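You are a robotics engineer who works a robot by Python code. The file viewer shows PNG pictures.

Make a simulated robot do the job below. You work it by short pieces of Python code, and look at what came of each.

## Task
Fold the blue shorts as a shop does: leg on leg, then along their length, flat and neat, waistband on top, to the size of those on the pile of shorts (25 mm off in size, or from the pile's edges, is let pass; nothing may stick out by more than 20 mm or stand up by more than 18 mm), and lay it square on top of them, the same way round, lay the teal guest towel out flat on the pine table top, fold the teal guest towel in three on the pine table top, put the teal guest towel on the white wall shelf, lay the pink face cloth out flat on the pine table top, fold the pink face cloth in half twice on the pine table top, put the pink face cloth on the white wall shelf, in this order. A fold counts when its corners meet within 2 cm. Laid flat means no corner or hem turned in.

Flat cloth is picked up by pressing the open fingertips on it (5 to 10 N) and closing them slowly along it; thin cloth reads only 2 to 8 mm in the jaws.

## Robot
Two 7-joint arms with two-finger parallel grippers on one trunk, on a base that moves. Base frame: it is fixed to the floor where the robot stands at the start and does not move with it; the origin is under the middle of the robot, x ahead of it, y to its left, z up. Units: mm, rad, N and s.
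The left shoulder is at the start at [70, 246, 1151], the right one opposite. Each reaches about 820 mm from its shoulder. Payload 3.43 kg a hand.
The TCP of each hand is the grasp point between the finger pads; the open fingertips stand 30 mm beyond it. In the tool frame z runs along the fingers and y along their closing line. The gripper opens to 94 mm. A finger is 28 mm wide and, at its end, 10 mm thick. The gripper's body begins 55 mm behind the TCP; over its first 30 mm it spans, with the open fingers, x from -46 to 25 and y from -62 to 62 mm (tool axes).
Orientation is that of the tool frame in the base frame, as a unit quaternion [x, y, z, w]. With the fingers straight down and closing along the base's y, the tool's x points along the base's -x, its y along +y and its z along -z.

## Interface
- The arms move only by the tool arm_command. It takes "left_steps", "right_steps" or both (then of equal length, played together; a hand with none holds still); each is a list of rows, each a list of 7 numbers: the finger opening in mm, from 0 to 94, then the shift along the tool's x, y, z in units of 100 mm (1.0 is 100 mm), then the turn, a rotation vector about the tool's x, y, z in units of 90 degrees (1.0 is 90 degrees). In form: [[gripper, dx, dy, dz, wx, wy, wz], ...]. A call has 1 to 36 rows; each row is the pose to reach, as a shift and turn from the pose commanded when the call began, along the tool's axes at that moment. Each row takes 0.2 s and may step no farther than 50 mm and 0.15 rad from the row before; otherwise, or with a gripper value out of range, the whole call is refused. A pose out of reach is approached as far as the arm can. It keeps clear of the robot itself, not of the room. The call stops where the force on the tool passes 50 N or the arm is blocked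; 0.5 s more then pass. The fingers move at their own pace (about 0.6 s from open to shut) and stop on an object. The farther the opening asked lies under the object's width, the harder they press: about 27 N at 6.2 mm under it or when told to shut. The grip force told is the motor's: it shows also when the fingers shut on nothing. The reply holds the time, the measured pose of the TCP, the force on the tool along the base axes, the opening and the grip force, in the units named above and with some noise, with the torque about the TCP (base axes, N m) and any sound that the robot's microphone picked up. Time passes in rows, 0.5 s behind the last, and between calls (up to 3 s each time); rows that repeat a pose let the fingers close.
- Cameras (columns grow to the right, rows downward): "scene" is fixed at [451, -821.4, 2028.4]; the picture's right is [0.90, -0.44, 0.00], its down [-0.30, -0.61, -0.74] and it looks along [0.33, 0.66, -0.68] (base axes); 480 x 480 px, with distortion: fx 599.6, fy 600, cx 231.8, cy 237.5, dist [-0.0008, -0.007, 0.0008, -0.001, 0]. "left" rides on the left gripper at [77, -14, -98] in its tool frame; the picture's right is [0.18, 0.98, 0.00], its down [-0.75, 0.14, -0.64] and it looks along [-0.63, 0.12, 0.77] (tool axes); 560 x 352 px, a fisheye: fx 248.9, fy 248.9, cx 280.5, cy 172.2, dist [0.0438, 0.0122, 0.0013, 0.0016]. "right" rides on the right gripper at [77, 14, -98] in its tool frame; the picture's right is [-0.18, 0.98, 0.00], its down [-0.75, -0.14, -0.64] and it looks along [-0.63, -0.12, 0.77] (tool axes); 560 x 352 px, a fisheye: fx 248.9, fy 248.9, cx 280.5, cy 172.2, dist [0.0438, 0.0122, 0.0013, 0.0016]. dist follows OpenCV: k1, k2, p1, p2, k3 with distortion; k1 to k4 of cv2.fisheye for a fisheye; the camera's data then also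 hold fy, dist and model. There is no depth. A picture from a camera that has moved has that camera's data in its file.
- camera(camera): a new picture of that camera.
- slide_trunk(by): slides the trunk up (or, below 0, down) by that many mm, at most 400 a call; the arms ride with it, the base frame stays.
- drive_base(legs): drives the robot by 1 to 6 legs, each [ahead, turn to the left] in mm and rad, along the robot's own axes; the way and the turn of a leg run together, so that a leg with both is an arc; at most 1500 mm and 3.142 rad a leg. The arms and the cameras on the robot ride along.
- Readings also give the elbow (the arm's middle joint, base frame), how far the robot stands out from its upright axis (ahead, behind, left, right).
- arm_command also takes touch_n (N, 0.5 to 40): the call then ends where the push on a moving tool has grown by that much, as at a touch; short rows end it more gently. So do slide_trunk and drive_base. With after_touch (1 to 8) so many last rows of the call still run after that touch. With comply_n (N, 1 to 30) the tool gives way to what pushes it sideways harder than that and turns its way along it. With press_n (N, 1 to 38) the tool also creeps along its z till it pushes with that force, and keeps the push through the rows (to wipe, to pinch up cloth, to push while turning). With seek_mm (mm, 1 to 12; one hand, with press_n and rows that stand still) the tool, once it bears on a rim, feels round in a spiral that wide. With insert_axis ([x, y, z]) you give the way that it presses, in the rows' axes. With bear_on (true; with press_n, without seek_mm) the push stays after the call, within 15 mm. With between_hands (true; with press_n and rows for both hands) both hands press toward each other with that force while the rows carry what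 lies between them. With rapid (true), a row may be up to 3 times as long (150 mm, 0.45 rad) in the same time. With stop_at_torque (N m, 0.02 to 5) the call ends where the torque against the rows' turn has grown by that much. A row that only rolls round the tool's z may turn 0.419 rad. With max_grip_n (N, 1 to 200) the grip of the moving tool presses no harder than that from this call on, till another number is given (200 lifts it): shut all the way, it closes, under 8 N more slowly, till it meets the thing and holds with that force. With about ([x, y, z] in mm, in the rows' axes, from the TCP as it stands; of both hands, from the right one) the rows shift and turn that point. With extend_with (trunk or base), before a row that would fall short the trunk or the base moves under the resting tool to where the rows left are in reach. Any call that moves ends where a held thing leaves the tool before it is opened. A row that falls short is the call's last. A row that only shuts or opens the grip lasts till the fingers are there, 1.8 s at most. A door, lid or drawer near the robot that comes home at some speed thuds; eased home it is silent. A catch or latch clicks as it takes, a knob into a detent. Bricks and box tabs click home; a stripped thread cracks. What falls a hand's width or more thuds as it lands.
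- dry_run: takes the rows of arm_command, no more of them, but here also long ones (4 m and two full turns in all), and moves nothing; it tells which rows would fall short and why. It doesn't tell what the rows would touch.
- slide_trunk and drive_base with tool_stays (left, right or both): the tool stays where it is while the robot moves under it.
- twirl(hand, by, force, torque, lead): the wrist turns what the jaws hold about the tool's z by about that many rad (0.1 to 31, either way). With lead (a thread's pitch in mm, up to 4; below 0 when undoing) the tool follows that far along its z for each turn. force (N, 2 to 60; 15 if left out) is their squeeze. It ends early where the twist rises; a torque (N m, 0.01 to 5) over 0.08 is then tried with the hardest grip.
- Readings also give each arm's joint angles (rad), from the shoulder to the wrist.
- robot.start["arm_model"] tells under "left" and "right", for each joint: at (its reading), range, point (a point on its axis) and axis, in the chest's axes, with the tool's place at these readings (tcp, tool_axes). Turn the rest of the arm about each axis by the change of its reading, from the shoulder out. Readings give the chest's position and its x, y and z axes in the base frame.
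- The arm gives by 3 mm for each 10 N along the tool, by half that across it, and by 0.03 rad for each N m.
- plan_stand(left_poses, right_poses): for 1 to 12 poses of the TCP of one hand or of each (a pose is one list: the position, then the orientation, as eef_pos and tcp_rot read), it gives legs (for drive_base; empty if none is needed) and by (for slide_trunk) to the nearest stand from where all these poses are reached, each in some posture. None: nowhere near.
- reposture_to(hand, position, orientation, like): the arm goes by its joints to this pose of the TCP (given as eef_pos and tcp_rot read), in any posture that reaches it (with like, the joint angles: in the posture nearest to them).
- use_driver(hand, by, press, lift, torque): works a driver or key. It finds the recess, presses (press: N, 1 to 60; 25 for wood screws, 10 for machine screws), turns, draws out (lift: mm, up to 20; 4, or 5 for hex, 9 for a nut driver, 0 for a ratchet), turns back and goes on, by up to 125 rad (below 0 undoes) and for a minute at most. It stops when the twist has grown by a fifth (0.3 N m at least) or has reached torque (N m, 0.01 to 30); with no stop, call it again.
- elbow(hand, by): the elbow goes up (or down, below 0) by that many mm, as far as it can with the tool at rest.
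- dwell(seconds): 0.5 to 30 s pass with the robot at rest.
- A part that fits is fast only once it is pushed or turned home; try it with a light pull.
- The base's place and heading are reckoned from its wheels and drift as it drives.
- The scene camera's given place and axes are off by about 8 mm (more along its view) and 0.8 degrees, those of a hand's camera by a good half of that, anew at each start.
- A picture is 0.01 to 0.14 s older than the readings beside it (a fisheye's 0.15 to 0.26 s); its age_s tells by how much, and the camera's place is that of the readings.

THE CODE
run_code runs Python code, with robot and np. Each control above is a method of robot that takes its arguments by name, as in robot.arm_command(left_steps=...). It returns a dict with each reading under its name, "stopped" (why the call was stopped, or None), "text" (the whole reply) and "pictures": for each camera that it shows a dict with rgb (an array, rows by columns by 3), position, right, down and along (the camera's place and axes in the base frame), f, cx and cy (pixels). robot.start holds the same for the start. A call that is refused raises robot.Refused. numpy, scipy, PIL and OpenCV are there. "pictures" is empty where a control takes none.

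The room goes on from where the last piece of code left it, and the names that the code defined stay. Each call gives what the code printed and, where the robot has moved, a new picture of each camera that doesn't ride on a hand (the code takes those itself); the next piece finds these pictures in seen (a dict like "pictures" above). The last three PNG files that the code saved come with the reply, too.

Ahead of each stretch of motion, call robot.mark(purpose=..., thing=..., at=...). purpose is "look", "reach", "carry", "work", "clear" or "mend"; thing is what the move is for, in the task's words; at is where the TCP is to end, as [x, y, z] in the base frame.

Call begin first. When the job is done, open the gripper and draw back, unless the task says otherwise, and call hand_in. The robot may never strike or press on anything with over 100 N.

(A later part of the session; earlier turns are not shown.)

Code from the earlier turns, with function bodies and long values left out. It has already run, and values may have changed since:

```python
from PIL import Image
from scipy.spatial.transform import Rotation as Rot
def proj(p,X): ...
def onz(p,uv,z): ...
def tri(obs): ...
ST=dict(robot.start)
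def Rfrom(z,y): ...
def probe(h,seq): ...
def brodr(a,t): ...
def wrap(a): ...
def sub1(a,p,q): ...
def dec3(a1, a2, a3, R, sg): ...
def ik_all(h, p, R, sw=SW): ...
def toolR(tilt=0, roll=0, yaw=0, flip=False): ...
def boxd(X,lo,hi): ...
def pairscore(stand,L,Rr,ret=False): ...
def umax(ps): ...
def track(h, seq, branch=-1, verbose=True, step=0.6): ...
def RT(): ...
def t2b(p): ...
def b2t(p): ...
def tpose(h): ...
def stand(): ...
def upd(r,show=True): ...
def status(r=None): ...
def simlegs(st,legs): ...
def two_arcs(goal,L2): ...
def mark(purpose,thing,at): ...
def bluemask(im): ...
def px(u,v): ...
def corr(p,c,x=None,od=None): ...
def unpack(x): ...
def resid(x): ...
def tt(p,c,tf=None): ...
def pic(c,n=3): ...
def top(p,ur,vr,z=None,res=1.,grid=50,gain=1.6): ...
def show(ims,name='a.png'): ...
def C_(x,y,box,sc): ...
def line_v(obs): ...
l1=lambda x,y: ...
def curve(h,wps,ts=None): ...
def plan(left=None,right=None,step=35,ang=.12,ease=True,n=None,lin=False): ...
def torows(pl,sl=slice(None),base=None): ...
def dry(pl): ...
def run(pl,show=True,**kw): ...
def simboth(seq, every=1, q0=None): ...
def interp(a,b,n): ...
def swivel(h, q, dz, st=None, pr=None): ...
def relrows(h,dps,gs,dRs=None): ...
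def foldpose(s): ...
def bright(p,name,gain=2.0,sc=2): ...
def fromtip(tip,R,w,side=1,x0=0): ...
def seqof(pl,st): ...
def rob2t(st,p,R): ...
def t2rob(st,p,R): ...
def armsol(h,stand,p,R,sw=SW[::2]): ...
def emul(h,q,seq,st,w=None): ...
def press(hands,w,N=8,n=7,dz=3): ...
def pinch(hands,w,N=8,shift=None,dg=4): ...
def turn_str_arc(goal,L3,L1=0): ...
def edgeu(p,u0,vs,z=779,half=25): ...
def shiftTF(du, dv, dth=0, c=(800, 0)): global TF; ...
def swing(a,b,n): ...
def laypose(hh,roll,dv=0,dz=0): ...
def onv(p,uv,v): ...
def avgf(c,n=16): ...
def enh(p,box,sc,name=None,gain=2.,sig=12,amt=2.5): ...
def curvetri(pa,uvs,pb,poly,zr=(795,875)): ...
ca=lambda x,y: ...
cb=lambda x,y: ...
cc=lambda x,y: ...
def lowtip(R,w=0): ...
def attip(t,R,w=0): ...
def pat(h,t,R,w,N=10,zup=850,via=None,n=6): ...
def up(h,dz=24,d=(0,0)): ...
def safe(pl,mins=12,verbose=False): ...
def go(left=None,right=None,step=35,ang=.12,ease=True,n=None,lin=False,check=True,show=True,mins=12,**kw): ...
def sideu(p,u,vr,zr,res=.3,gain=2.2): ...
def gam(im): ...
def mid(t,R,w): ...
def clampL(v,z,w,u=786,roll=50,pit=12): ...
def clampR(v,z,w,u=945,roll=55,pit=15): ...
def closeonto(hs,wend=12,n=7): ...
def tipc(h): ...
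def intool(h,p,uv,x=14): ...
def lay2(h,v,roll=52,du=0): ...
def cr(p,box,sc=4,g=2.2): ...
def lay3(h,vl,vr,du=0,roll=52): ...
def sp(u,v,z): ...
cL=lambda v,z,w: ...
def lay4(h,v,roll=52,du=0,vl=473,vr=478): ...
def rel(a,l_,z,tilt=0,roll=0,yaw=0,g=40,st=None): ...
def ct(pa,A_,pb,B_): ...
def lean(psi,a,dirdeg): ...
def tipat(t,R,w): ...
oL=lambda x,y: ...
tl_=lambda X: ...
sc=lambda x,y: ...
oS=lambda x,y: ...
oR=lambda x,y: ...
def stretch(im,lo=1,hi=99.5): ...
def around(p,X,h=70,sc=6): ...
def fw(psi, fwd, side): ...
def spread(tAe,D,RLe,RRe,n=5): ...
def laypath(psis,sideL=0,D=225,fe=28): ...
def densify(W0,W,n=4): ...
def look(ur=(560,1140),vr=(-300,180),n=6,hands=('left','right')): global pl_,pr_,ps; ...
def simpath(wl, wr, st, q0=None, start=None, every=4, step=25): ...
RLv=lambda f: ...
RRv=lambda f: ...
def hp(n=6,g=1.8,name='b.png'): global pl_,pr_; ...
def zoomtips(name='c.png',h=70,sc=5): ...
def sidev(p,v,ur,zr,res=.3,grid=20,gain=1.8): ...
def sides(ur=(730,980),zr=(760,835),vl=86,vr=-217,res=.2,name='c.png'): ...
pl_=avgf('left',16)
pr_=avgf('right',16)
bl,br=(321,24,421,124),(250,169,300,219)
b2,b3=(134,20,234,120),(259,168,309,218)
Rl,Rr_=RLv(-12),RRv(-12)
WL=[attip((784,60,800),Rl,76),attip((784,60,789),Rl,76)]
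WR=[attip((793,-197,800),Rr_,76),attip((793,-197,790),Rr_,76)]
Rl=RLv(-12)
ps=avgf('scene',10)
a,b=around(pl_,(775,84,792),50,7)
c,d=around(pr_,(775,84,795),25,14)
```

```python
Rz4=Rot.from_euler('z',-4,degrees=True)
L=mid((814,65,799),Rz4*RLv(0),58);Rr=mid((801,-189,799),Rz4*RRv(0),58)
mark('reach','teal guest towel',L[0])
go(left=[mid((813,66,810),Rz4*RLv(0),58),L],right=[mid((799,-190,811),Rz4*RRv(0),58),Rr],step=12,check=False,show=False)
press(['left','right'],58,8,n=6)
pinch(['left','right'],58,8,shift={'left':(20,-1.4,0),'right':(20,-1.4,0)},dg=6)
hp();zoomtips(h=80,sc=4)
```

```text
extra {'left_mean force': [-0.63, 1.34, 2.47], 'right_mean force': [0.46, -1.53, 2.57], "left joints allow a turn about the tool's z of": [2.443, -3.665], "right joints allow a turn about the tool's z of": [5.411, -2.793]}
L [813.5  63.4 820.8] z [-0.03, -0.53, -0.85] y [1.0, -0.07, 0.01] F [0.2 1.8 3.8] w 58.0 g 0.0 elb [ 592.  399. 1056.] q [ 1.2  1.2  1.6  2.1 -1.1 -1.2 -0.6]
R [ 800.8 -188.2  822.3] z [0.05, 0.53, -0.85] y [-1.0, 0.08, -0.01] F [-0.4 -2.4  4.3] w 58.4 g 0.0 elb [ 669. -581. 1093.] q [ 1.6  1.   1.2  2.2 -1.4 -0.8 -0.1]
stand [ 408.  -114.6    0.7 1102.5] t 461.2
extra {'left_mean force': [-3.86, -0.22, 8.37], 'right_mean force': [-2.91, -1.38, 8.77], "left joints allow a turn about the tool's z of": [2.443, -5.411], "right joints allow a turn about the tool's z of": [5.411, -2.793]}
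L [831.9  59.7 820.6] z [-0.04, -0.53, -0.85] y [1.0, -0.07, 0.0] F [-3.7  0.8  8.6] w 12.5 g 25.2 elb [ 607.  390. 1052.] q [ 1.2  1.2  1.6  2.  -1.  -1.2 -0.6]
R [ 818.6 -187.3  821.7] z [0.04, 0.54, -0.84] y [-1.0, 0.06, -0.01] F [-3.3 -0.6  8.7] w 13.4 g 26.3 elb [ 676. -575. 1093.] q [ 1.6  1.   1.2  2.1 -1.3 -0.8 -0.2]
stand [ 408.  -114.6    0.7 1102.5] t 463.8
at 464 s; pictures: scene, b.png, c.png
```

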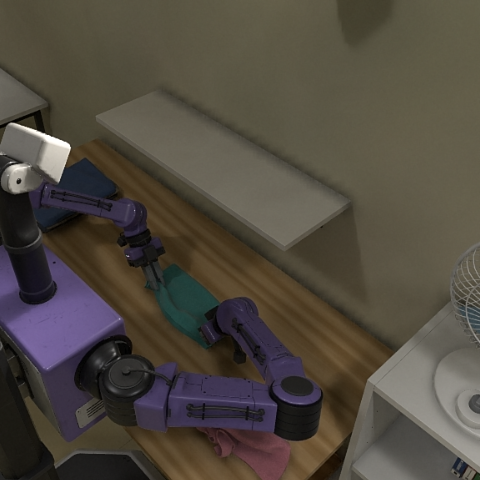

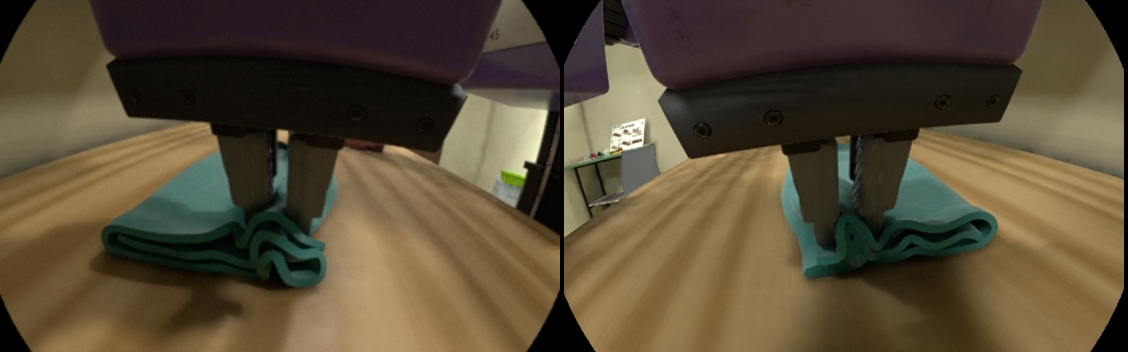

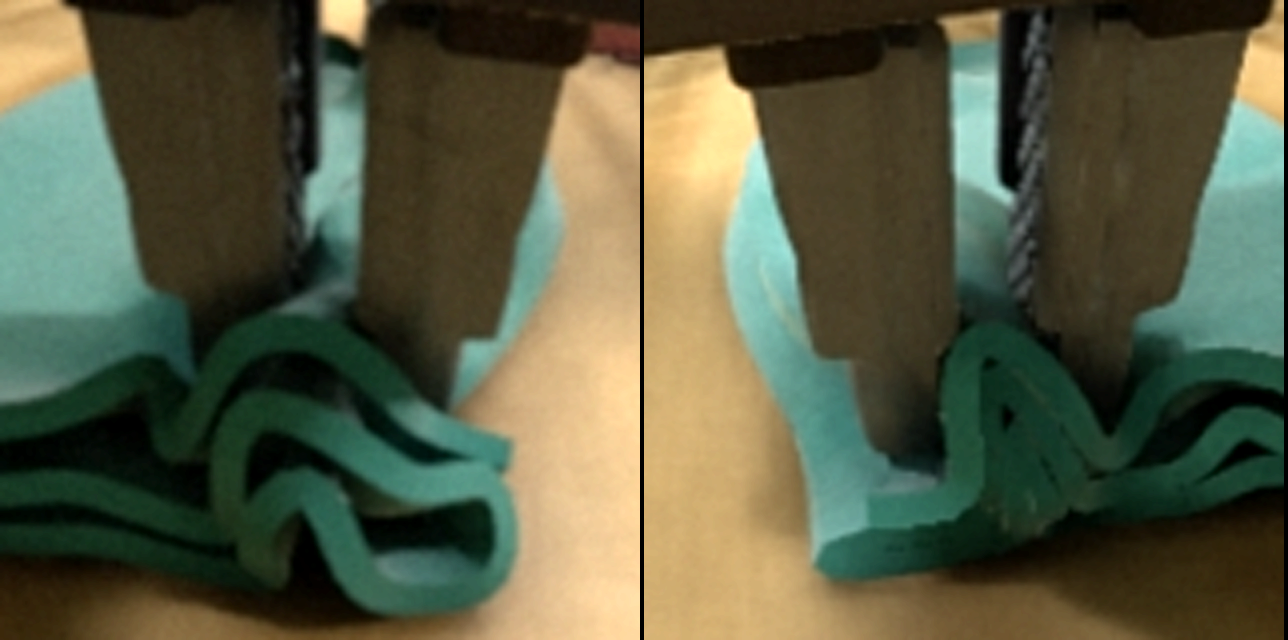

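```python
def lowedge(h):
    p,R=tpose(h);c=R.apply([[14,0,30],[-14,0,30]]);return p+c[c[:,2].argmin()]
a,b=lowedge('left'),lowedge('right');print(a,b,np.linalg.norm(a-b))
half=np.linalg.norm(a-b)/2+2
def pair(u,vc,z,f,w=0,hs=None,yaw=0):
    hs=half if hs is None else hs;Rz=Rot.from_euler('z',yaw,degrees=True);d=Rz.apply([0,hs,0]);c=np.array([u,vc,z],float)
    return mid(c+d,Rz*RLv(f),w),mid(c-d,Rz*RRv(f),w)
def gopair(P,**kw):
    W=[pair(*x) for x in P];return go(left=[x[0] for x in W],right=[x[1] for x in W],**kw)
vc=(a[1]+b[1])/2;uc=(a[0]+b[0])/2
mark('carry','teal guest towel',pair(1020,100,1146,15)[0][0])
gopair([(uc,vc,805,0,0,half-1,-3),(uc+4,vc+5,850,4,0,half,-2),(uc+5,vc+12,895,10,0,half,0)],step=18,mins=5)
ps=avgf('scene',10);hp();zoomtips(h=110,sc=3)
s=stand();s1=(s[0],s[1],s[2],s[3]+150);d=np.array([0,0,150.])
a0=tuple((tpose(h)[0]+d,tpose(h)[1]) for h in('left','right'))
P=[(835,-20,1150,25),(860,30,1235,38),(960,80,1262,42),(1118,100,1240,42),(1090,100,1205,36),(1055,100,1172,28),(1020,100,1146,12),(1000,100,1190,10)]
W=[pair(*x) for x in P];q,_=simpath([x[0] for x in W],[x[1] for x in W],s1,start=a0,every=2);print({h:q[h].round(1) for h in q})
```

```text
[831.7  55.6 787.8] [ 819.1 -183.   788.9] 238.94068013862767
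safe {'left': {'shelf': 76, 'table': 70}, 'right': {'shelf': 84, 'table': 70}} gap 226 Eend {'left': array([ 558.,  411., 1089.]), 'right': array([ 665., -583., 1135.])}
dry 8 every row is in reach
extra {"left joints allow a turn about the tool's z of": [2.443, -3.491], "right joints allow a turn about the tool's z of": [5.236, -2.967]}
L [826.5  73.6 923.2] z [0.14, -0.53, -0.84] y [0.99, -0.0, 0.17] F [-1.  -0.3 -1.5] w 12.2 g 25.2 elb [ 564.  413. 1091.] q [ 1.4  1.4  1.7  2.3 -1.  -1.2 -0.5]
R [ 827.4 -176.8  923.7] z [0.15, 0.52, -0.84] y [-0.99, 0.01, -0.17] F [-0.5  0.1 -0.7] w 13.2 g 25.0 elb [ 667. -581. 1135.] q [ 1.8  1.   1.3  2.2 -1.3 -1.  -0.1]
stand [ 408.  -114.6    0.7 1104.3] t 466.0
0 gap 228 | l shelf 66 mg 0.24 err 0 E [ 548.  414. 1247.] | r shelf 66 mg 0.25 err 0 E [ 667. -580. 1294.]
2 gap 228 | l shelf 86 mg 0.19 err 0 E [ 525.  419. 1256.] | r shelf 86 mg 0.21 err 0 E [ 666. -576. 1312.]
4 gap 229 | l shelf 114 mg 0.16 err 0 E [ 504.  422. 1262.] | r shelf 114 mg 0.18 err 0 E [ 666. -570. 1332.]
6 gap 229 | l shelf 137 mg 0.20 err 0 E [ 487.  423. 1264.] | r shelf 137 mg 0.23 err 0 E [ 677. -550. 1355.]
8 gap 229 | l shelf 163 mg 0.25 err 0 E [ 476.  423. 1266.] | r shelf 163 mg 0.30 err 0 E [ 685. -527. 1378.]
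10 gap 229 | l shelf 151 mg 0.41 err 0 E [ 502.  422. 1267.] | r shelf 151 mg 0.46 err 0 E [ 702. -503. 1378.]
12 gap 229 | l shelf 147 mg 0.57 err 0 E [ 529.  418. 1269.] | r shelf 147 mg 0.63 err 0 E [ 717. -477. 1378.]
14 gap 229 | l shelf 143 mg 0.64 err 0 E [ 562.  410. 1270.] | r shelf 143 mg 0.80 err 0 E [ 731. -454. 1370.]
16 gap 229 | l shelf 137 mg 0.65 err 0 E [ 598.  396. 1270.] | r shelf 137 mg 0.77 err 0 E [ 743. -433. 1357.]
18 gap 229 | l shelf 130 mg 0.65 err 0 E [ 634.  376. 1271.] | r shelf 130 mg 0.67 err 0 E [ 755. -406. 1342.]
20 gap 228 | l shelf 124 mg 0.65 err 0 E [ 672.  346. 1274.] | r shelf 124 mg 0.54 err 0 E [ 763. -368. 1326.]
22 gap 229 | l shelf 95 mg 0.68 err 0 E [ 656.  360. 1266.] | r shelf 95 mg 0.59 err 0 E [ 764. -383. 1320.]
24 gap 229 | l shelf 69 mg 0.72 err 0 E [ 641.  371. 1261.] | r shelf 69 mg 0.63 err 0 E [ 764. -394. 1313.]
26 gap 229 | l shelf 58 mg 0.77 err 0 E [ 649.  365. 1265.] | r shelf 58 mg 0.61 err 0 E [ 766. -388. 1307.]
28 gap 229 | l shelf 74 mg 0.80 err 0 E [ 650.  364. 1274.] | r shelf 74 mg 0.60 err 0 E [ 765. -386. 1314.]
29 gap 229 | l shelf 96 mg 0.81 err 0 E [ 648.  365. 1283.] | r shelf 96 mg 0.61 err 0 E [ 762. -387. 1325.]
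{'left': array([ 1.7,  1. ,  1.8,  1.2, -0.5, -1.9, -0.7]), 'right': array([ 1.8,  0.2,  1.6,  1.2, -0.8, -1.4, -0.3])}
at 468 s; pictures: scene, b.png, c.png
```

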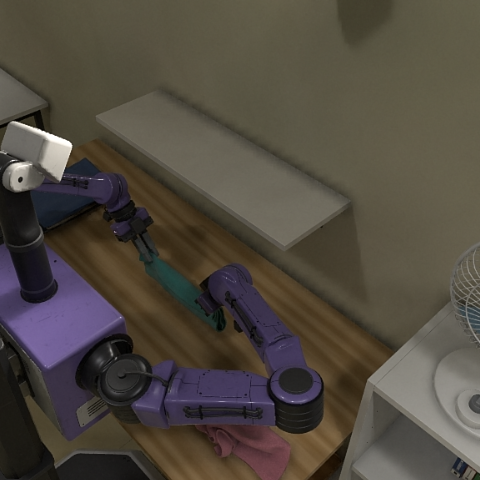

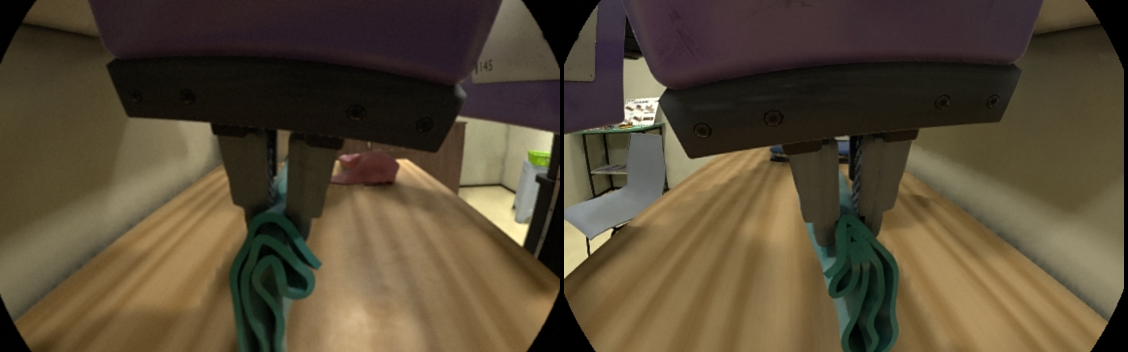

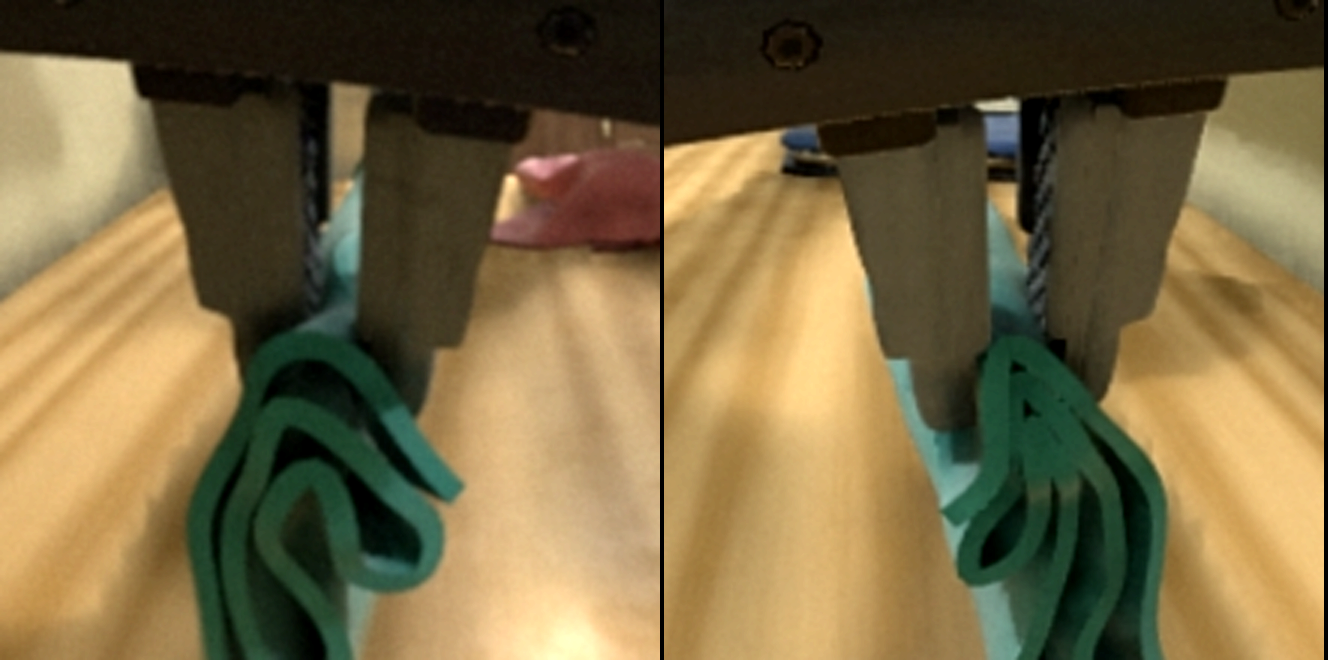

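```python
upd(robot.slide_trunk(by=150))
gopair([(833,-25,1150,22),(845,15,1235,34),(900,40,1268,38),(1010,58,1272,38),(1110,60,1252,36)],step=32,mins=10)
ps=avgf('scene',10);hp()
Image.fromarray(np.vstack([sidev(pl_,60+150,(980,1160),(1110,1290),res=.45),sidev(pr_,60-150,(980,1160),(1110,1290),res=.45)])).save('c.png')
```

```text
L [ 826.8   73.5 1071.7] z [0.14, -0.53, -0.84] y [0.99, -0.0, 0.17] F [-1.2 -0.2 -1.4] w 12.2 g 24.8 elb [ 564.  413. 1237.] q [ 1.4  1.4  1.7  2.2 -1.  -1.2 -0.5]
R [ 827.9 -177.1 1072.9] z [0.15, 0.52, -0.84] y [-0.99, 0.01, -0.17] F [-0.6 -0.4 -0.5] w 13.2 g 24.9 elb [ 666. -580. 1284.] q [ 1.8  1.   1.3  2.2 -1.2 -1.  -0.1]
stand [ 408.  -114.6    0.7 1251.3] t 470.2
safe {'left': {'shelf': 44, 'wall': 29}, 'right': {'shelf': 44, 'wall': 29}} gap 228 Eend {'left': array([ 689.,  328., 1280.]), 'right': array([ 758., -391., 1334.])}
dry 19 every row is in reach
extra {"left joints allow a turn about the tool's z of": [2.094, -4.887], "right joints allow a turn about the tool's z of": [4.363, -2.443]}
L [1088.4  186.4 1281.8] z [0.5, -0.53, -0.68] y [0.81, 0.0, 0.59] F [-1.9 -1.1 -1.1] w 11.9 g 24.0 elb [ 687.  335. 1281.] q [ 1.7  0.8  1.9  1.1 -0.9 -1.5 -1. ]
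R [1090.7  -64.8 1279. ] z [0.49, 0.53, -0.69] y [-0.81, -0.0, -0.58] F [-0.7 -0.6 -0.9] w 12.0 g 22.3 elb [ 759. -392. 1337.] q [ 1.9  0.2  1.6  1.1 -1.1 -1.1 -0.6]
stand [ 408.  -114.6    0.7 1252.9] t 475.5
at 476 s; pictures: scene, b.png, c.png
```

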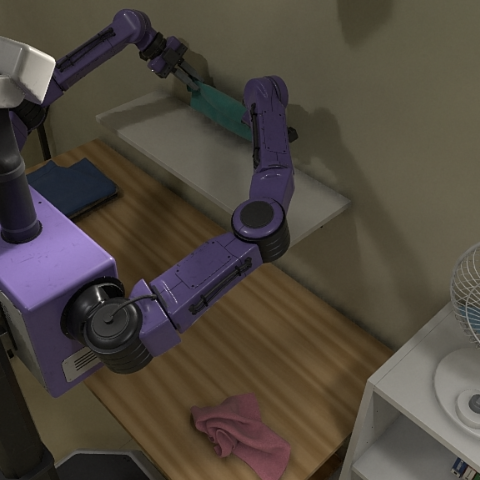

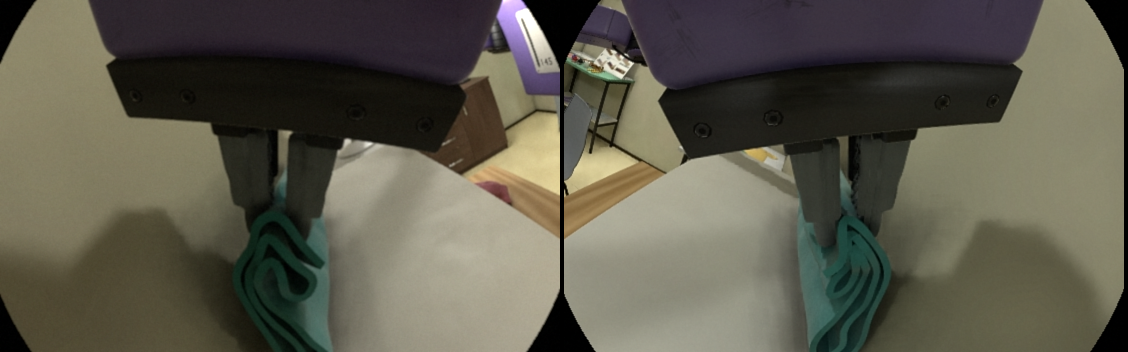

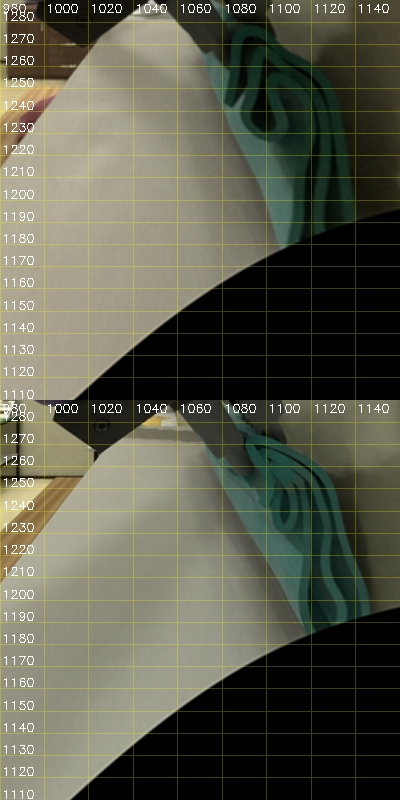

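```python
gopair([(1099,60,1232,34),(1074,60,1207,26),(1042,60,1186,10),(1008,60,1172,-10)],step=16,mins=5)
ps=avgf('scene',10);hp()
Image.fromarray(np.vstack([sidev(pl_,60+150,(930,1160),(1115,1210),res=.25),sidev(pr_,60-143,(930,1160),(1115,1210),res=.25)])).save('c.png')
show([top(ps,(900,1160),(-150,300),z=1145,res=.6)],'a.png')
```

```text
safe {'left': {'shelf': 78, 'wall': 32}, 'right': {'shelf': 78, 'wall': 31}} gap 229 Eend {'left': array([ 714.,  294., 1291.]), 'right': array([ 767., -351., 1307.])}
dry 11 every row is in reach
extra {"left joints allow a turn about the tool's z of": [3.142, -3.84], "right joints allow a turn about the tool's z of": [3.665, -2.967]}
L [1013.9  185.4 1204.8] z [-0.15, -0.53, -0.84] y [0.99, -0.0, -0.17] F [-0.2  0.4 -0.6] w 11.1 g 22.3 elb [ 714.  300. 1291.] q [ 1.7  0.7  1.7  0.8 -0.2 -2.3 -0.4]
R [1014.2  -65.8 1204.3] z [-0.14, 0.53, -0.84] y [-0.99, 0.0, 0.17] F [-0.   0.6  1. ] w 11.5 g 21.5 elb [ 769. -355. 1309.] q [ 1.8  0.1  1.6  0.8 -0.4 -1.8 -0.3]
stand [ 408.  -114.6    0.7 1251.9] t 479.2
at 479 s; pictures: scene, b.png, c.png, a.png
```

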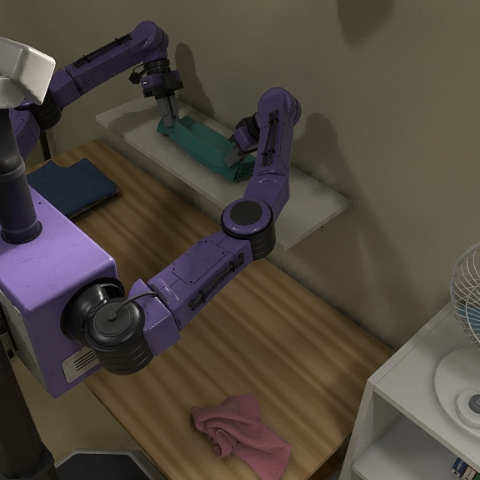

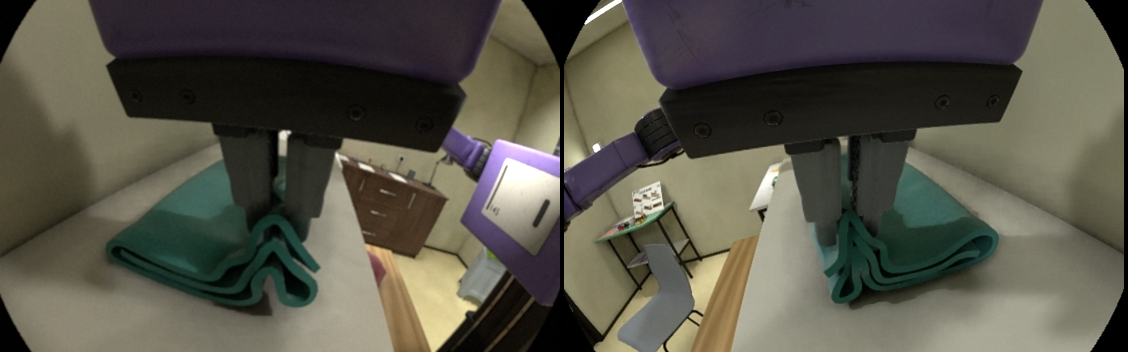

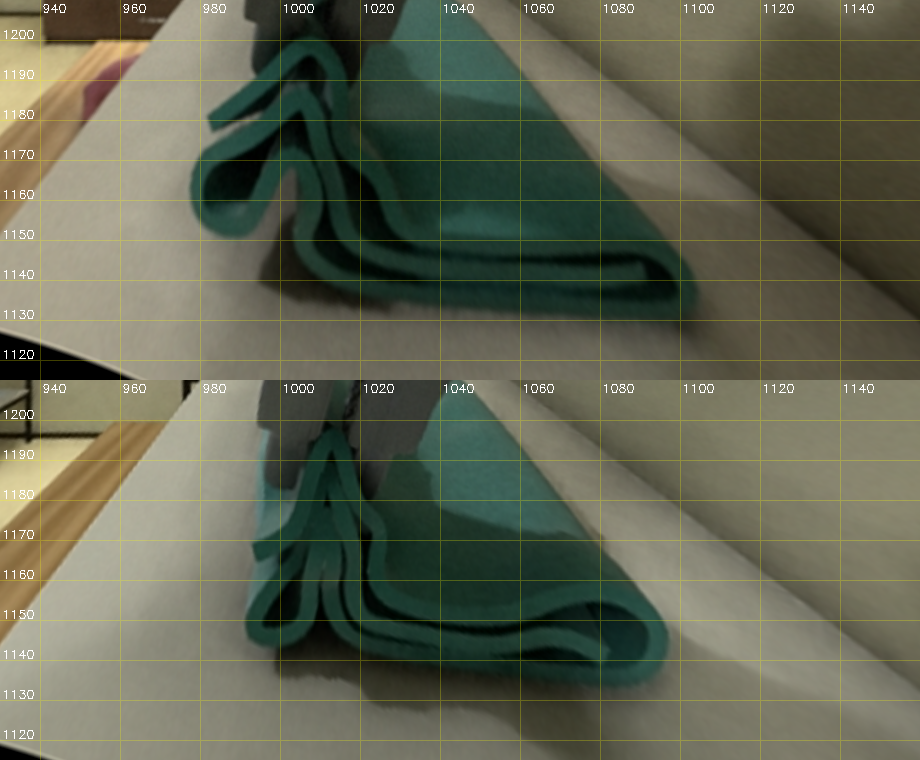

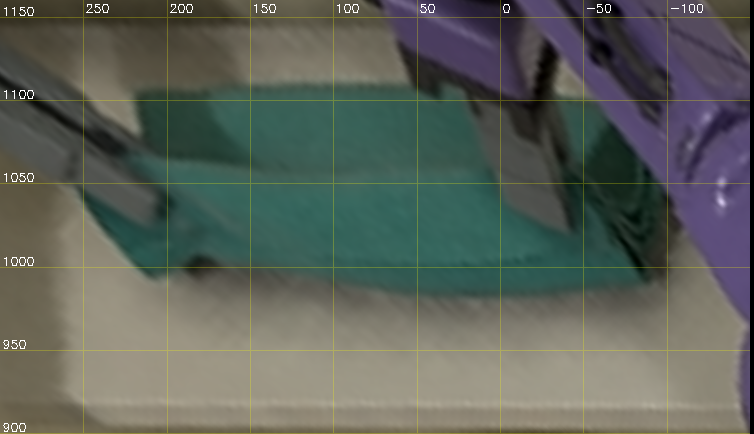

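```python
gopair([(1010,60,1163,-10),(1017,60,1153,-7),(1018,60,1147,-2)],step=8,mins=5,show=False)
print(ST['left_force'],ST['right_force'])
hp(name='a.png')
mark('clear','teal guest towel',pair(996,60,1175,0)[0][0])
gopair([(1017,60,1146.5,0,14),(1006,60,1146.5,0,38),(997,60,1147,0,58),(996,60,1158,0,62),(994,60,1176,0,62)],step=8,check=False)
ps=avgf('scene',10);hp()
Image.fromarray(np.vstack([sidev(pl_,60+150,(930,1160),(1115,1190),res=.2),sidev(pr_,60-146,(930,1160),(1115,1190),res=.2)])).save('c.png')
```

```text
safe {'left': {'shelf': 55, 'wall': 56}, 'right': {'shelf': 55, 'wall': 56}} gap 228 Eend {'left': array([ 698.,  319., 1273.]), 'right': array([ 767., -378., 1302.])}
dry 5 every row is in reach
[-2.1, 0.9, 6.2] [0.0, -1.0, 10.2]
extra {"left joints allow a turn about the tool's z of": [2.793, -4.363], "right joints allow a turn about the tool's z of": [4.014, -2.967]}
L [ 996.3  185.8 1204.6] z [0.0, -0.53, -0.85] y [1.0, 0.0, 0.0] F [-0.7  0.8 -0.4] w 62.9 g 0.1 elb [ 677.  345. 1278.] q [ 1.7  0.9  1.8  1.2 -0.4 -2.  -0.5]
R [ 996.4  -64.3 1203.9] z [0.01, 0.52, -0.85] y [-1.0, 0.0, -0.01] F [ 0.3 -0.7 -0.8] w 63.1 g 0.1 elb [ 764. -401. 1316.] q [ 1.8  0.3  1.6  1.1 -0.6 -1.5 -0.3]
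stand [ 408.  -114.6    0.7 1251.6] t 483.2
at 483 s; pictures: scene, a.png, b.png, c.png
```

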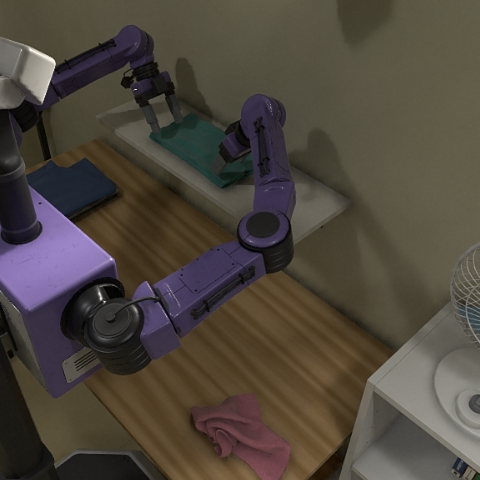

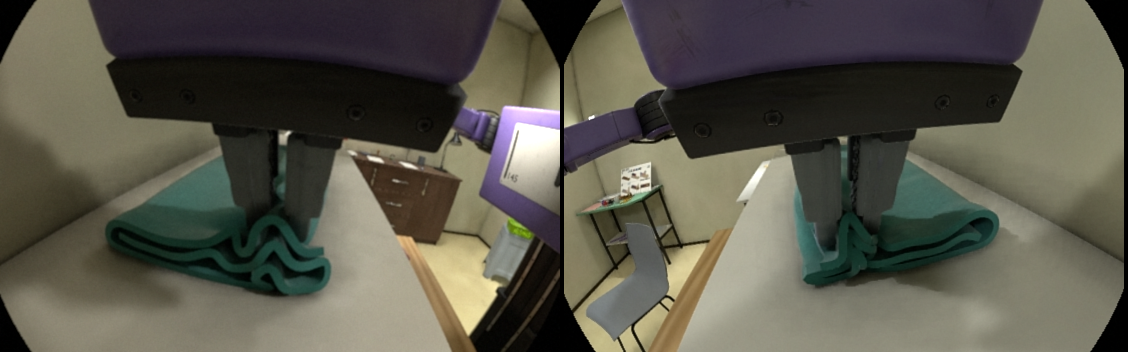

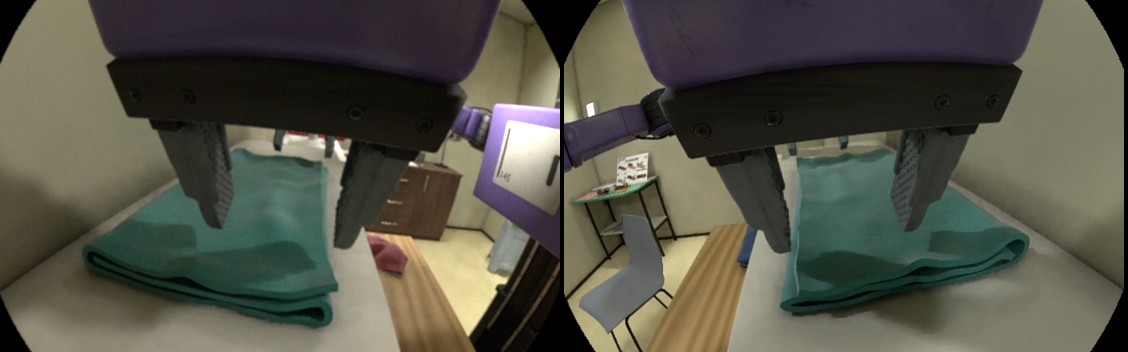

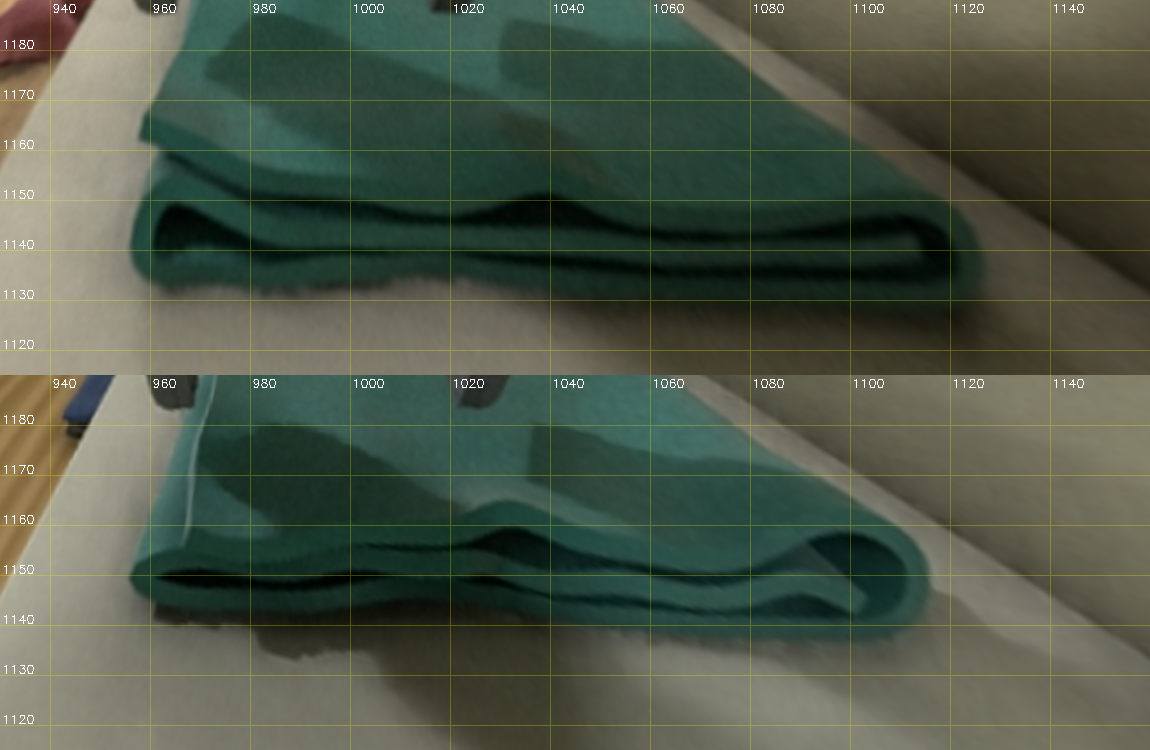

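```python
pl_=avgf('left',16);pr_=avgf('right',16);ps=avgf('scene',24)
a,bl=around(pl_,(965,208,1150),50,7);c,br=around(pr_,(965,205,1155),25,14);show([a,c],'a.png');print(bl,br)
a,b2=around(pr_,(965,-86,1150),50,7);c,b3=around(pl_,(965,-86,1150),25,14);show([a,c],'b.png');print(b2,b3)
show([top(ps,(900,1160),(-150,300),z=1150,res=.5)],'c.png')
```

```text
(191, 0, 291, 100) (300, 166, 350, 216)
(276, 0, 376, 100) (215, 162, 265, 212)
at 483 s; pictures: a.png, b.png, c.png
```

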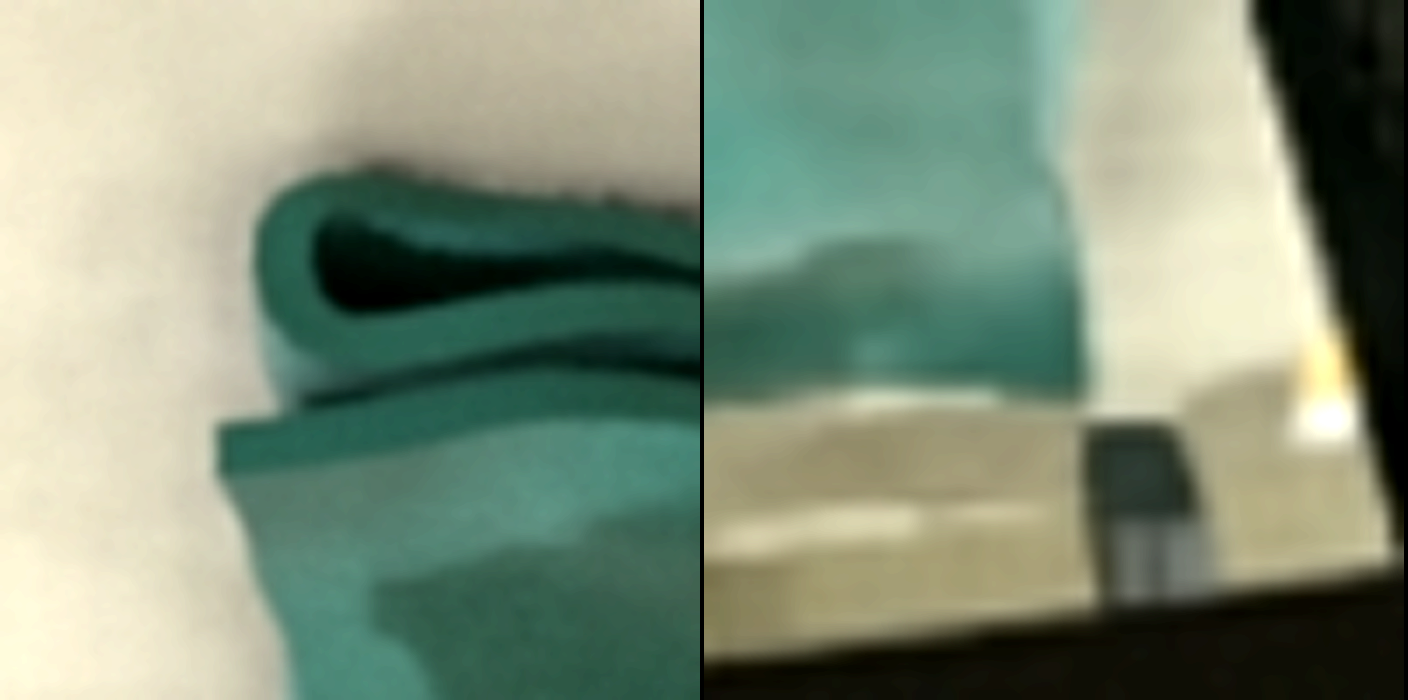

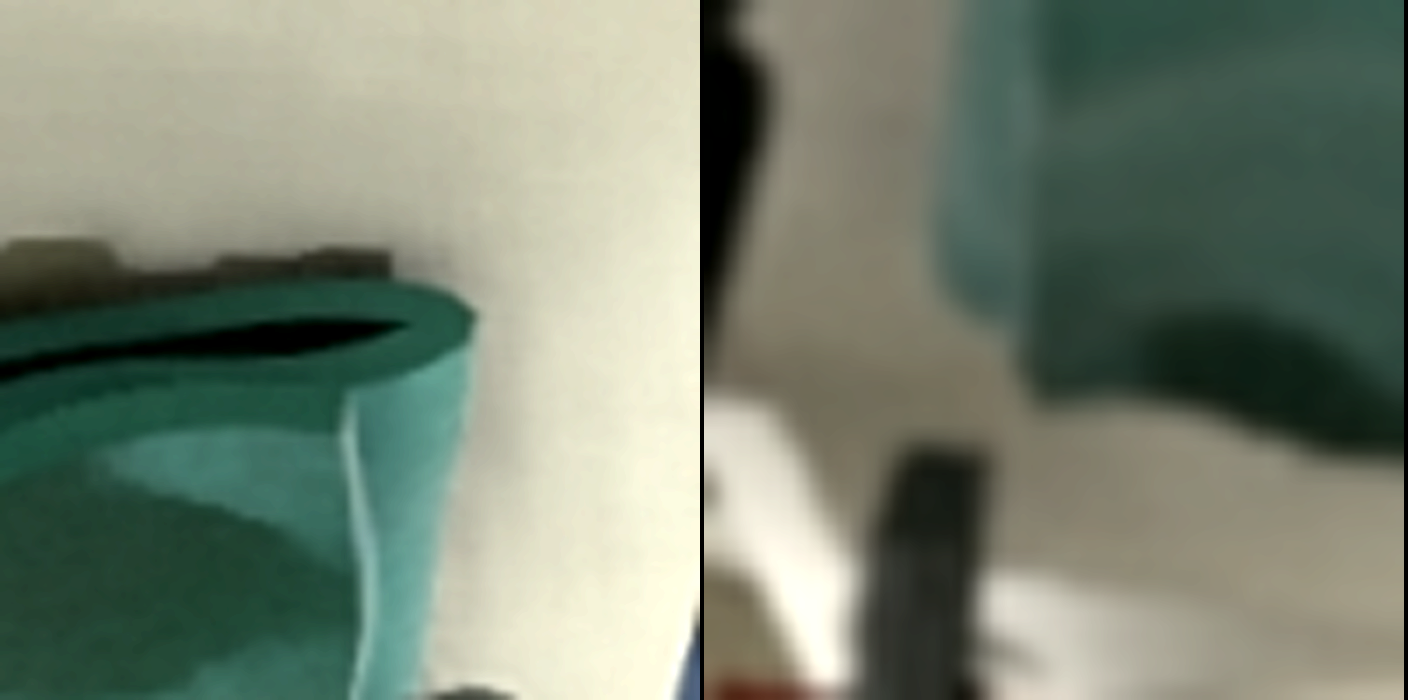

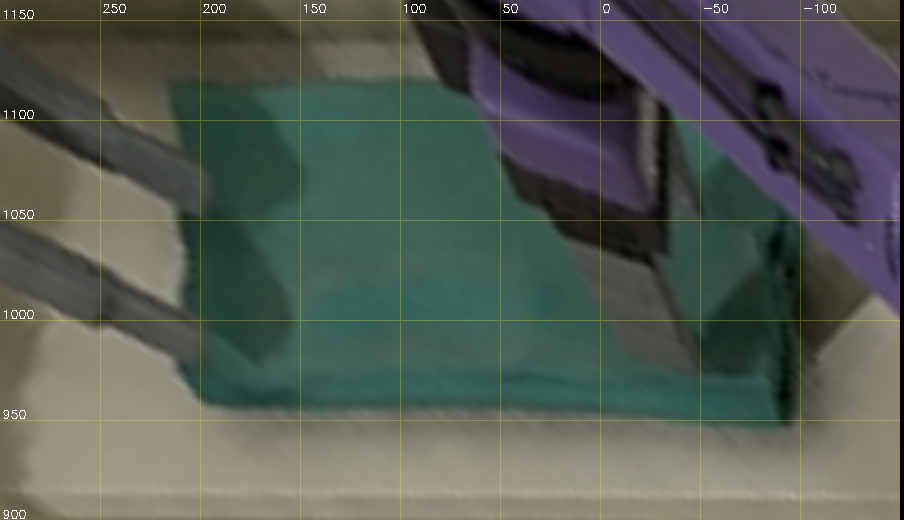

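```python
print('L top',tri([(pl_,C_(218,450,bl,7)),(pr_,C_(1085-704,385,br,14))]))
print('L nose',onz(pl_,C_(283,255,bl,7),1146),'bottom',onz(pl_,C_(370,172,bl,7),1137))
print('R top',tri([(pr_,C_(346,408,b2,7)),(pl_,C_(1035-704,390,b3,14))]))
print('R nose',tri([(pr_,C_(455,322,b2,7)),(pl_,C_(955-704,265,b3,14))]))
show([top(ps,(520,860),(-620,-260),z=785,res=.4)],'a.png')
c=proj(ps,[[690,-440,790]])[0].round().astype(int);box=(c[0]-65,max(0,c[1]-55),c[0]+65,min(480,c[1]+55));print(box)
enh(ps,box,8,'b.png',gain=1.6,sig=10,amt=2.0)
```

```text
L top (array([ 959.9,  205.4, 1159.9]), [np.float64(2.8587379404979143), np.float64(2.8587379404979245)])
L nose [[ 959.1  211.9 1146. ]] bottom [[ 964.   213.6 1137. ]]
R top (array([ 965.,  -83., 1155.]), [np.float64(1.662637554095575), np.float64(1.6626375540955947)])
R nose (array([ 954. ,  -78.5, 1142.8]), [np.float64(1.5124111739766755), np.float64(1.512411173976575)])
(np.int64(178), np.int64(378), np.int64(308), 480)
at 483 s; pictures: a.png, b.png
```

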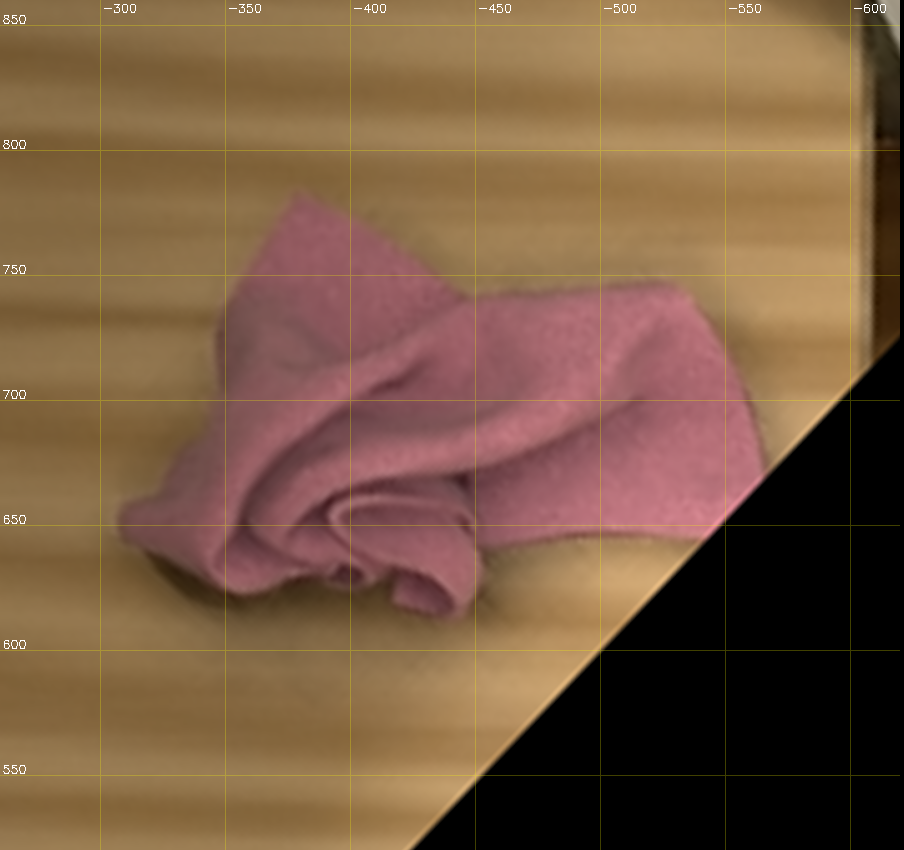

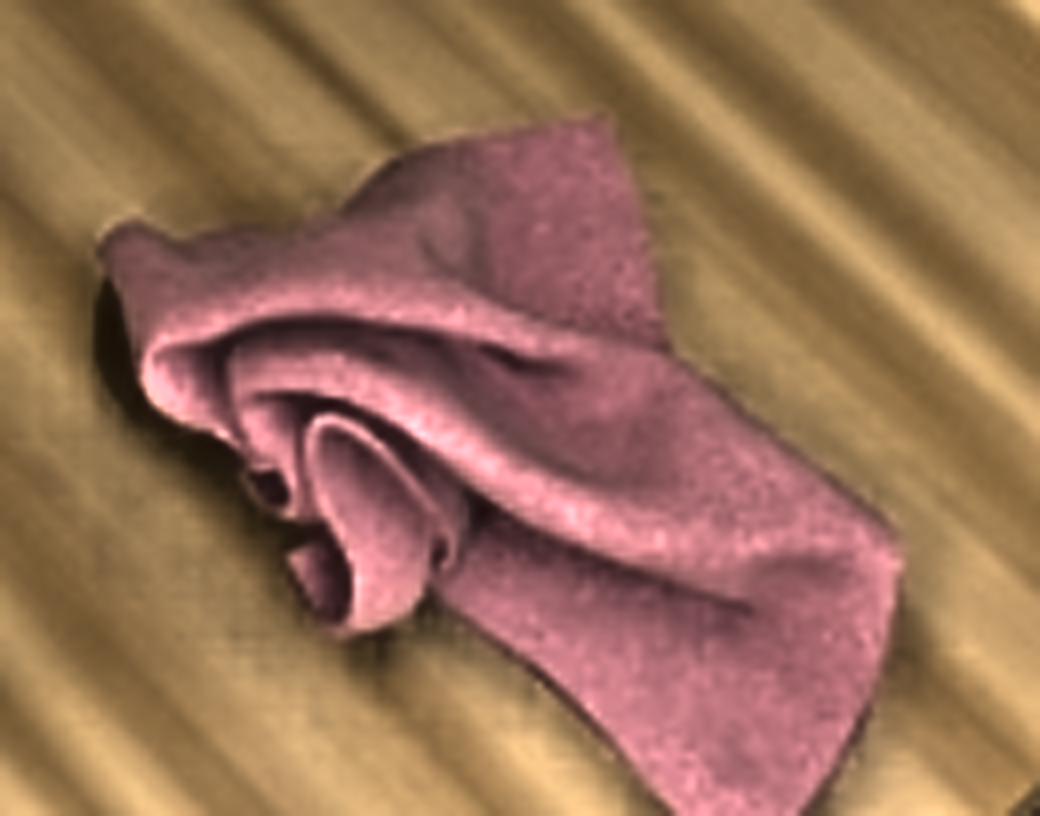

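```python
RZ=lambda a:Rot.from_euler('z',a,degrees=True)
def ride(x,sa,sb):
    Rz=RZ(sb[2]-sa[2]);return (Rz.apply(np.array(x[0])-[sa[0],sa[1],sa[3]])+[sb[0],sb[1],sb[3]],Rz*x[1])+tuple(x[2:])
s=stand()
L0=mid((905,-5,1205),RLv(15),44);R0=mid((905,-240,1205),RZ(-15)*RRv(15),44)
q,a=simpath([mid((985,175,1195),RLv(5),56),L0],[mid((985,-68,1195),RRv(5),56),R0],s,every=3)
x=simlegs(s,[[-200,0],[0,-.62]]);s1=(x[0],x[1],x[2],1102);print(s1)
a=tuple(ride(y,s,s1) for y in a);print([y[0].round() for y in a])
WL=[mid((748,-381,z),RZ(-33)*RLv(0),44) for z in(850,782)];WR=[mid((665,-536,z),RZ(-78)*RRv(0),44) for z in(850,782)]
q,a=simpath(WL,WR,s1,q0=q,start=a,every=3);print({h:q[h].round(1) for h in q})
print({k:v for k,v in ST.items() if 'stands' in k or 'out' in k})
```

```text
0 gap 228 | l shelf 91 mg 0.79 err 0 E [ 667.  349. 1280.] | r shelf 91 mg 0.70 err 0 E [ 758. -413. 1322.]
3 gap 225 | l shelf 104 mg 0.76 err 0 E [ 650.  363. 1279.] | r shelf 104 mg 0.93 err 0 E [ 734. -478. 1333.]
6 gap 220 | l shelf 107 mg 0.75 err 0 E [ 649.  364. 1280.] | r shelf 108 mg 0.70 err 0 E [ 692. -543. 1334.]
9 gap 213 | l shelf 116 mg 0.59 err 0 E [ 662.  353. 1286.] | r shelf 119 mg 0.47 err 0 E [ 638. -595. 1322.]
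(np.float64(208.01365086989756), np.float64(-117.07963212733831), np.float64(-34.80391084347016), 1102)
[array([ 672., -308., 1087.]), array([ 531., -504., 1087.])]
0 gap 207 | l shelf 182 mg 0.62 err 0 E [ 688.  110. 1129.] | r shelf 416 mg 0.49 err 0 E [ 126. -642. 1169.]
3 gap 188 | l shelf 140 mg 0.74 err 0 E [ 694.   89. 1107.] | r shelf 388 mg 0.58 err 0 E [ 160. -643. 1156.]
6 gap 168 | l shelf 106 mg 0.86 err 0 E [ 696.   60. 1083.] | r shelf 371 mg 0.73 err 0 E [ 199. -638. 1139.]
9 gap 149 | l shelf 92 mg 0.88 err 0 E [ 693.   23. 1058.] | r shelf 365 mg 0.94 err 0 E [ 241. -625. 1115.]
12 gap 149 | l shelf 136 mg 0.89 err 0 E [ 686.   16. 1029.] | r shelf 398 mg 1.01 err 0 E [ 251. -621. 1084.]
{'left': array([ 1.3,  0.6,  1.7,  1.3, -1. , -1.3, -0.6]), 'right': array([ 1.5,  0.6,  1.3,  1.5, -1.4, -0.8,  0.3])}
{'stands out': [650.0, 270.0, 520.0, 360.0], "left joints allow a turn about the tool's z of": [2.793, -4.363], "right joints allow a turn about the tool's z of": [4.014, -2.967], 'left hand out of reach, approached as far as the arm can': "row 9 (row 9: the arm would meet the robot's body; short by 9.0 mm and 0.0 rad)"}
at 483 s; pictures: none, as the robot has not moved
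```

```python
mark('clear','teal guest towel',L0[0])
go(left=[mid((985,175,1195),RLv(5),56),L0],right=[mid((985,-68,1195),RRv(5),56),R0],step=35,show=False)
mark('reach','pink face cloth',WL[0][0])
upd(robot.drive_base(legs=[[-200,0],[0,-.62]]),False);print(ST['stopped'])
upd(robot.slide_trunk(by=-150),False)
go(left=[mid((748,-381,865),RZ(-33)*RLv(0),44)],right=[mid((665,-536,865),RZ(-78)*RRv(0),44)],step=30)
ps=avgf('scene',12);hp(10)
show([top(pl_,(560,860),(-620,-280),z=782,res=.5),top(pr_,(560,860),(-620,-280),z=782,res=.5)],'c.png')
show([top(ps,(880,1170),(-150,300),z=1150,res=.5)],'a.png')
```

```text
safe {'left': {'shelf': 89}, 'right': {'shelf': 89}} gap 213 Eend {'left': array([ 661.,  353., 1286.]), 'right': array([ 637., -595., 1324.])}
dry 8 every row is in reach
None
safe {'left': {'shelf': 85}, 'right': {}} gap 149 Eend {'left': array([ 695.,   24., 1063.]), 'right': array([ 240., -627., 1124.])}
dry 10 every row is in reach
extra {"left joints allow a turn about the tool's z of": [2.618, -4.538], "right joints allow a turn about the tool's z of": [4.363, -3.316]}
L [ 750.3 -377.4  896.8] z [-0.29, -0.44, -0.85] y [0.84, -0.55, 0.0] F [0.  0.5 0. ] w 42.8 g 0.0 elb [ 695.   24. 1065.] q [ 1.4  0.6  1.7  1.3 -0.9 -1.4 -0.5]
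R [ 661.2 -537.   896.9] z [0.52, 0.12, -0.85] y [-0.21, 0.98, 0.0] F [-1.2  0.3 -0.5] w 43.3 g 0.0 elb [ 240. -625. 1124.] q [ 1.7  0.7  1.3  1.6 -1.3 -0.9  0.4]
stand [ 212.3 -114.3  -33.9 1101.6] t 495.4
at 495 s; pictures: scene, b.png, c.png, a.png
```

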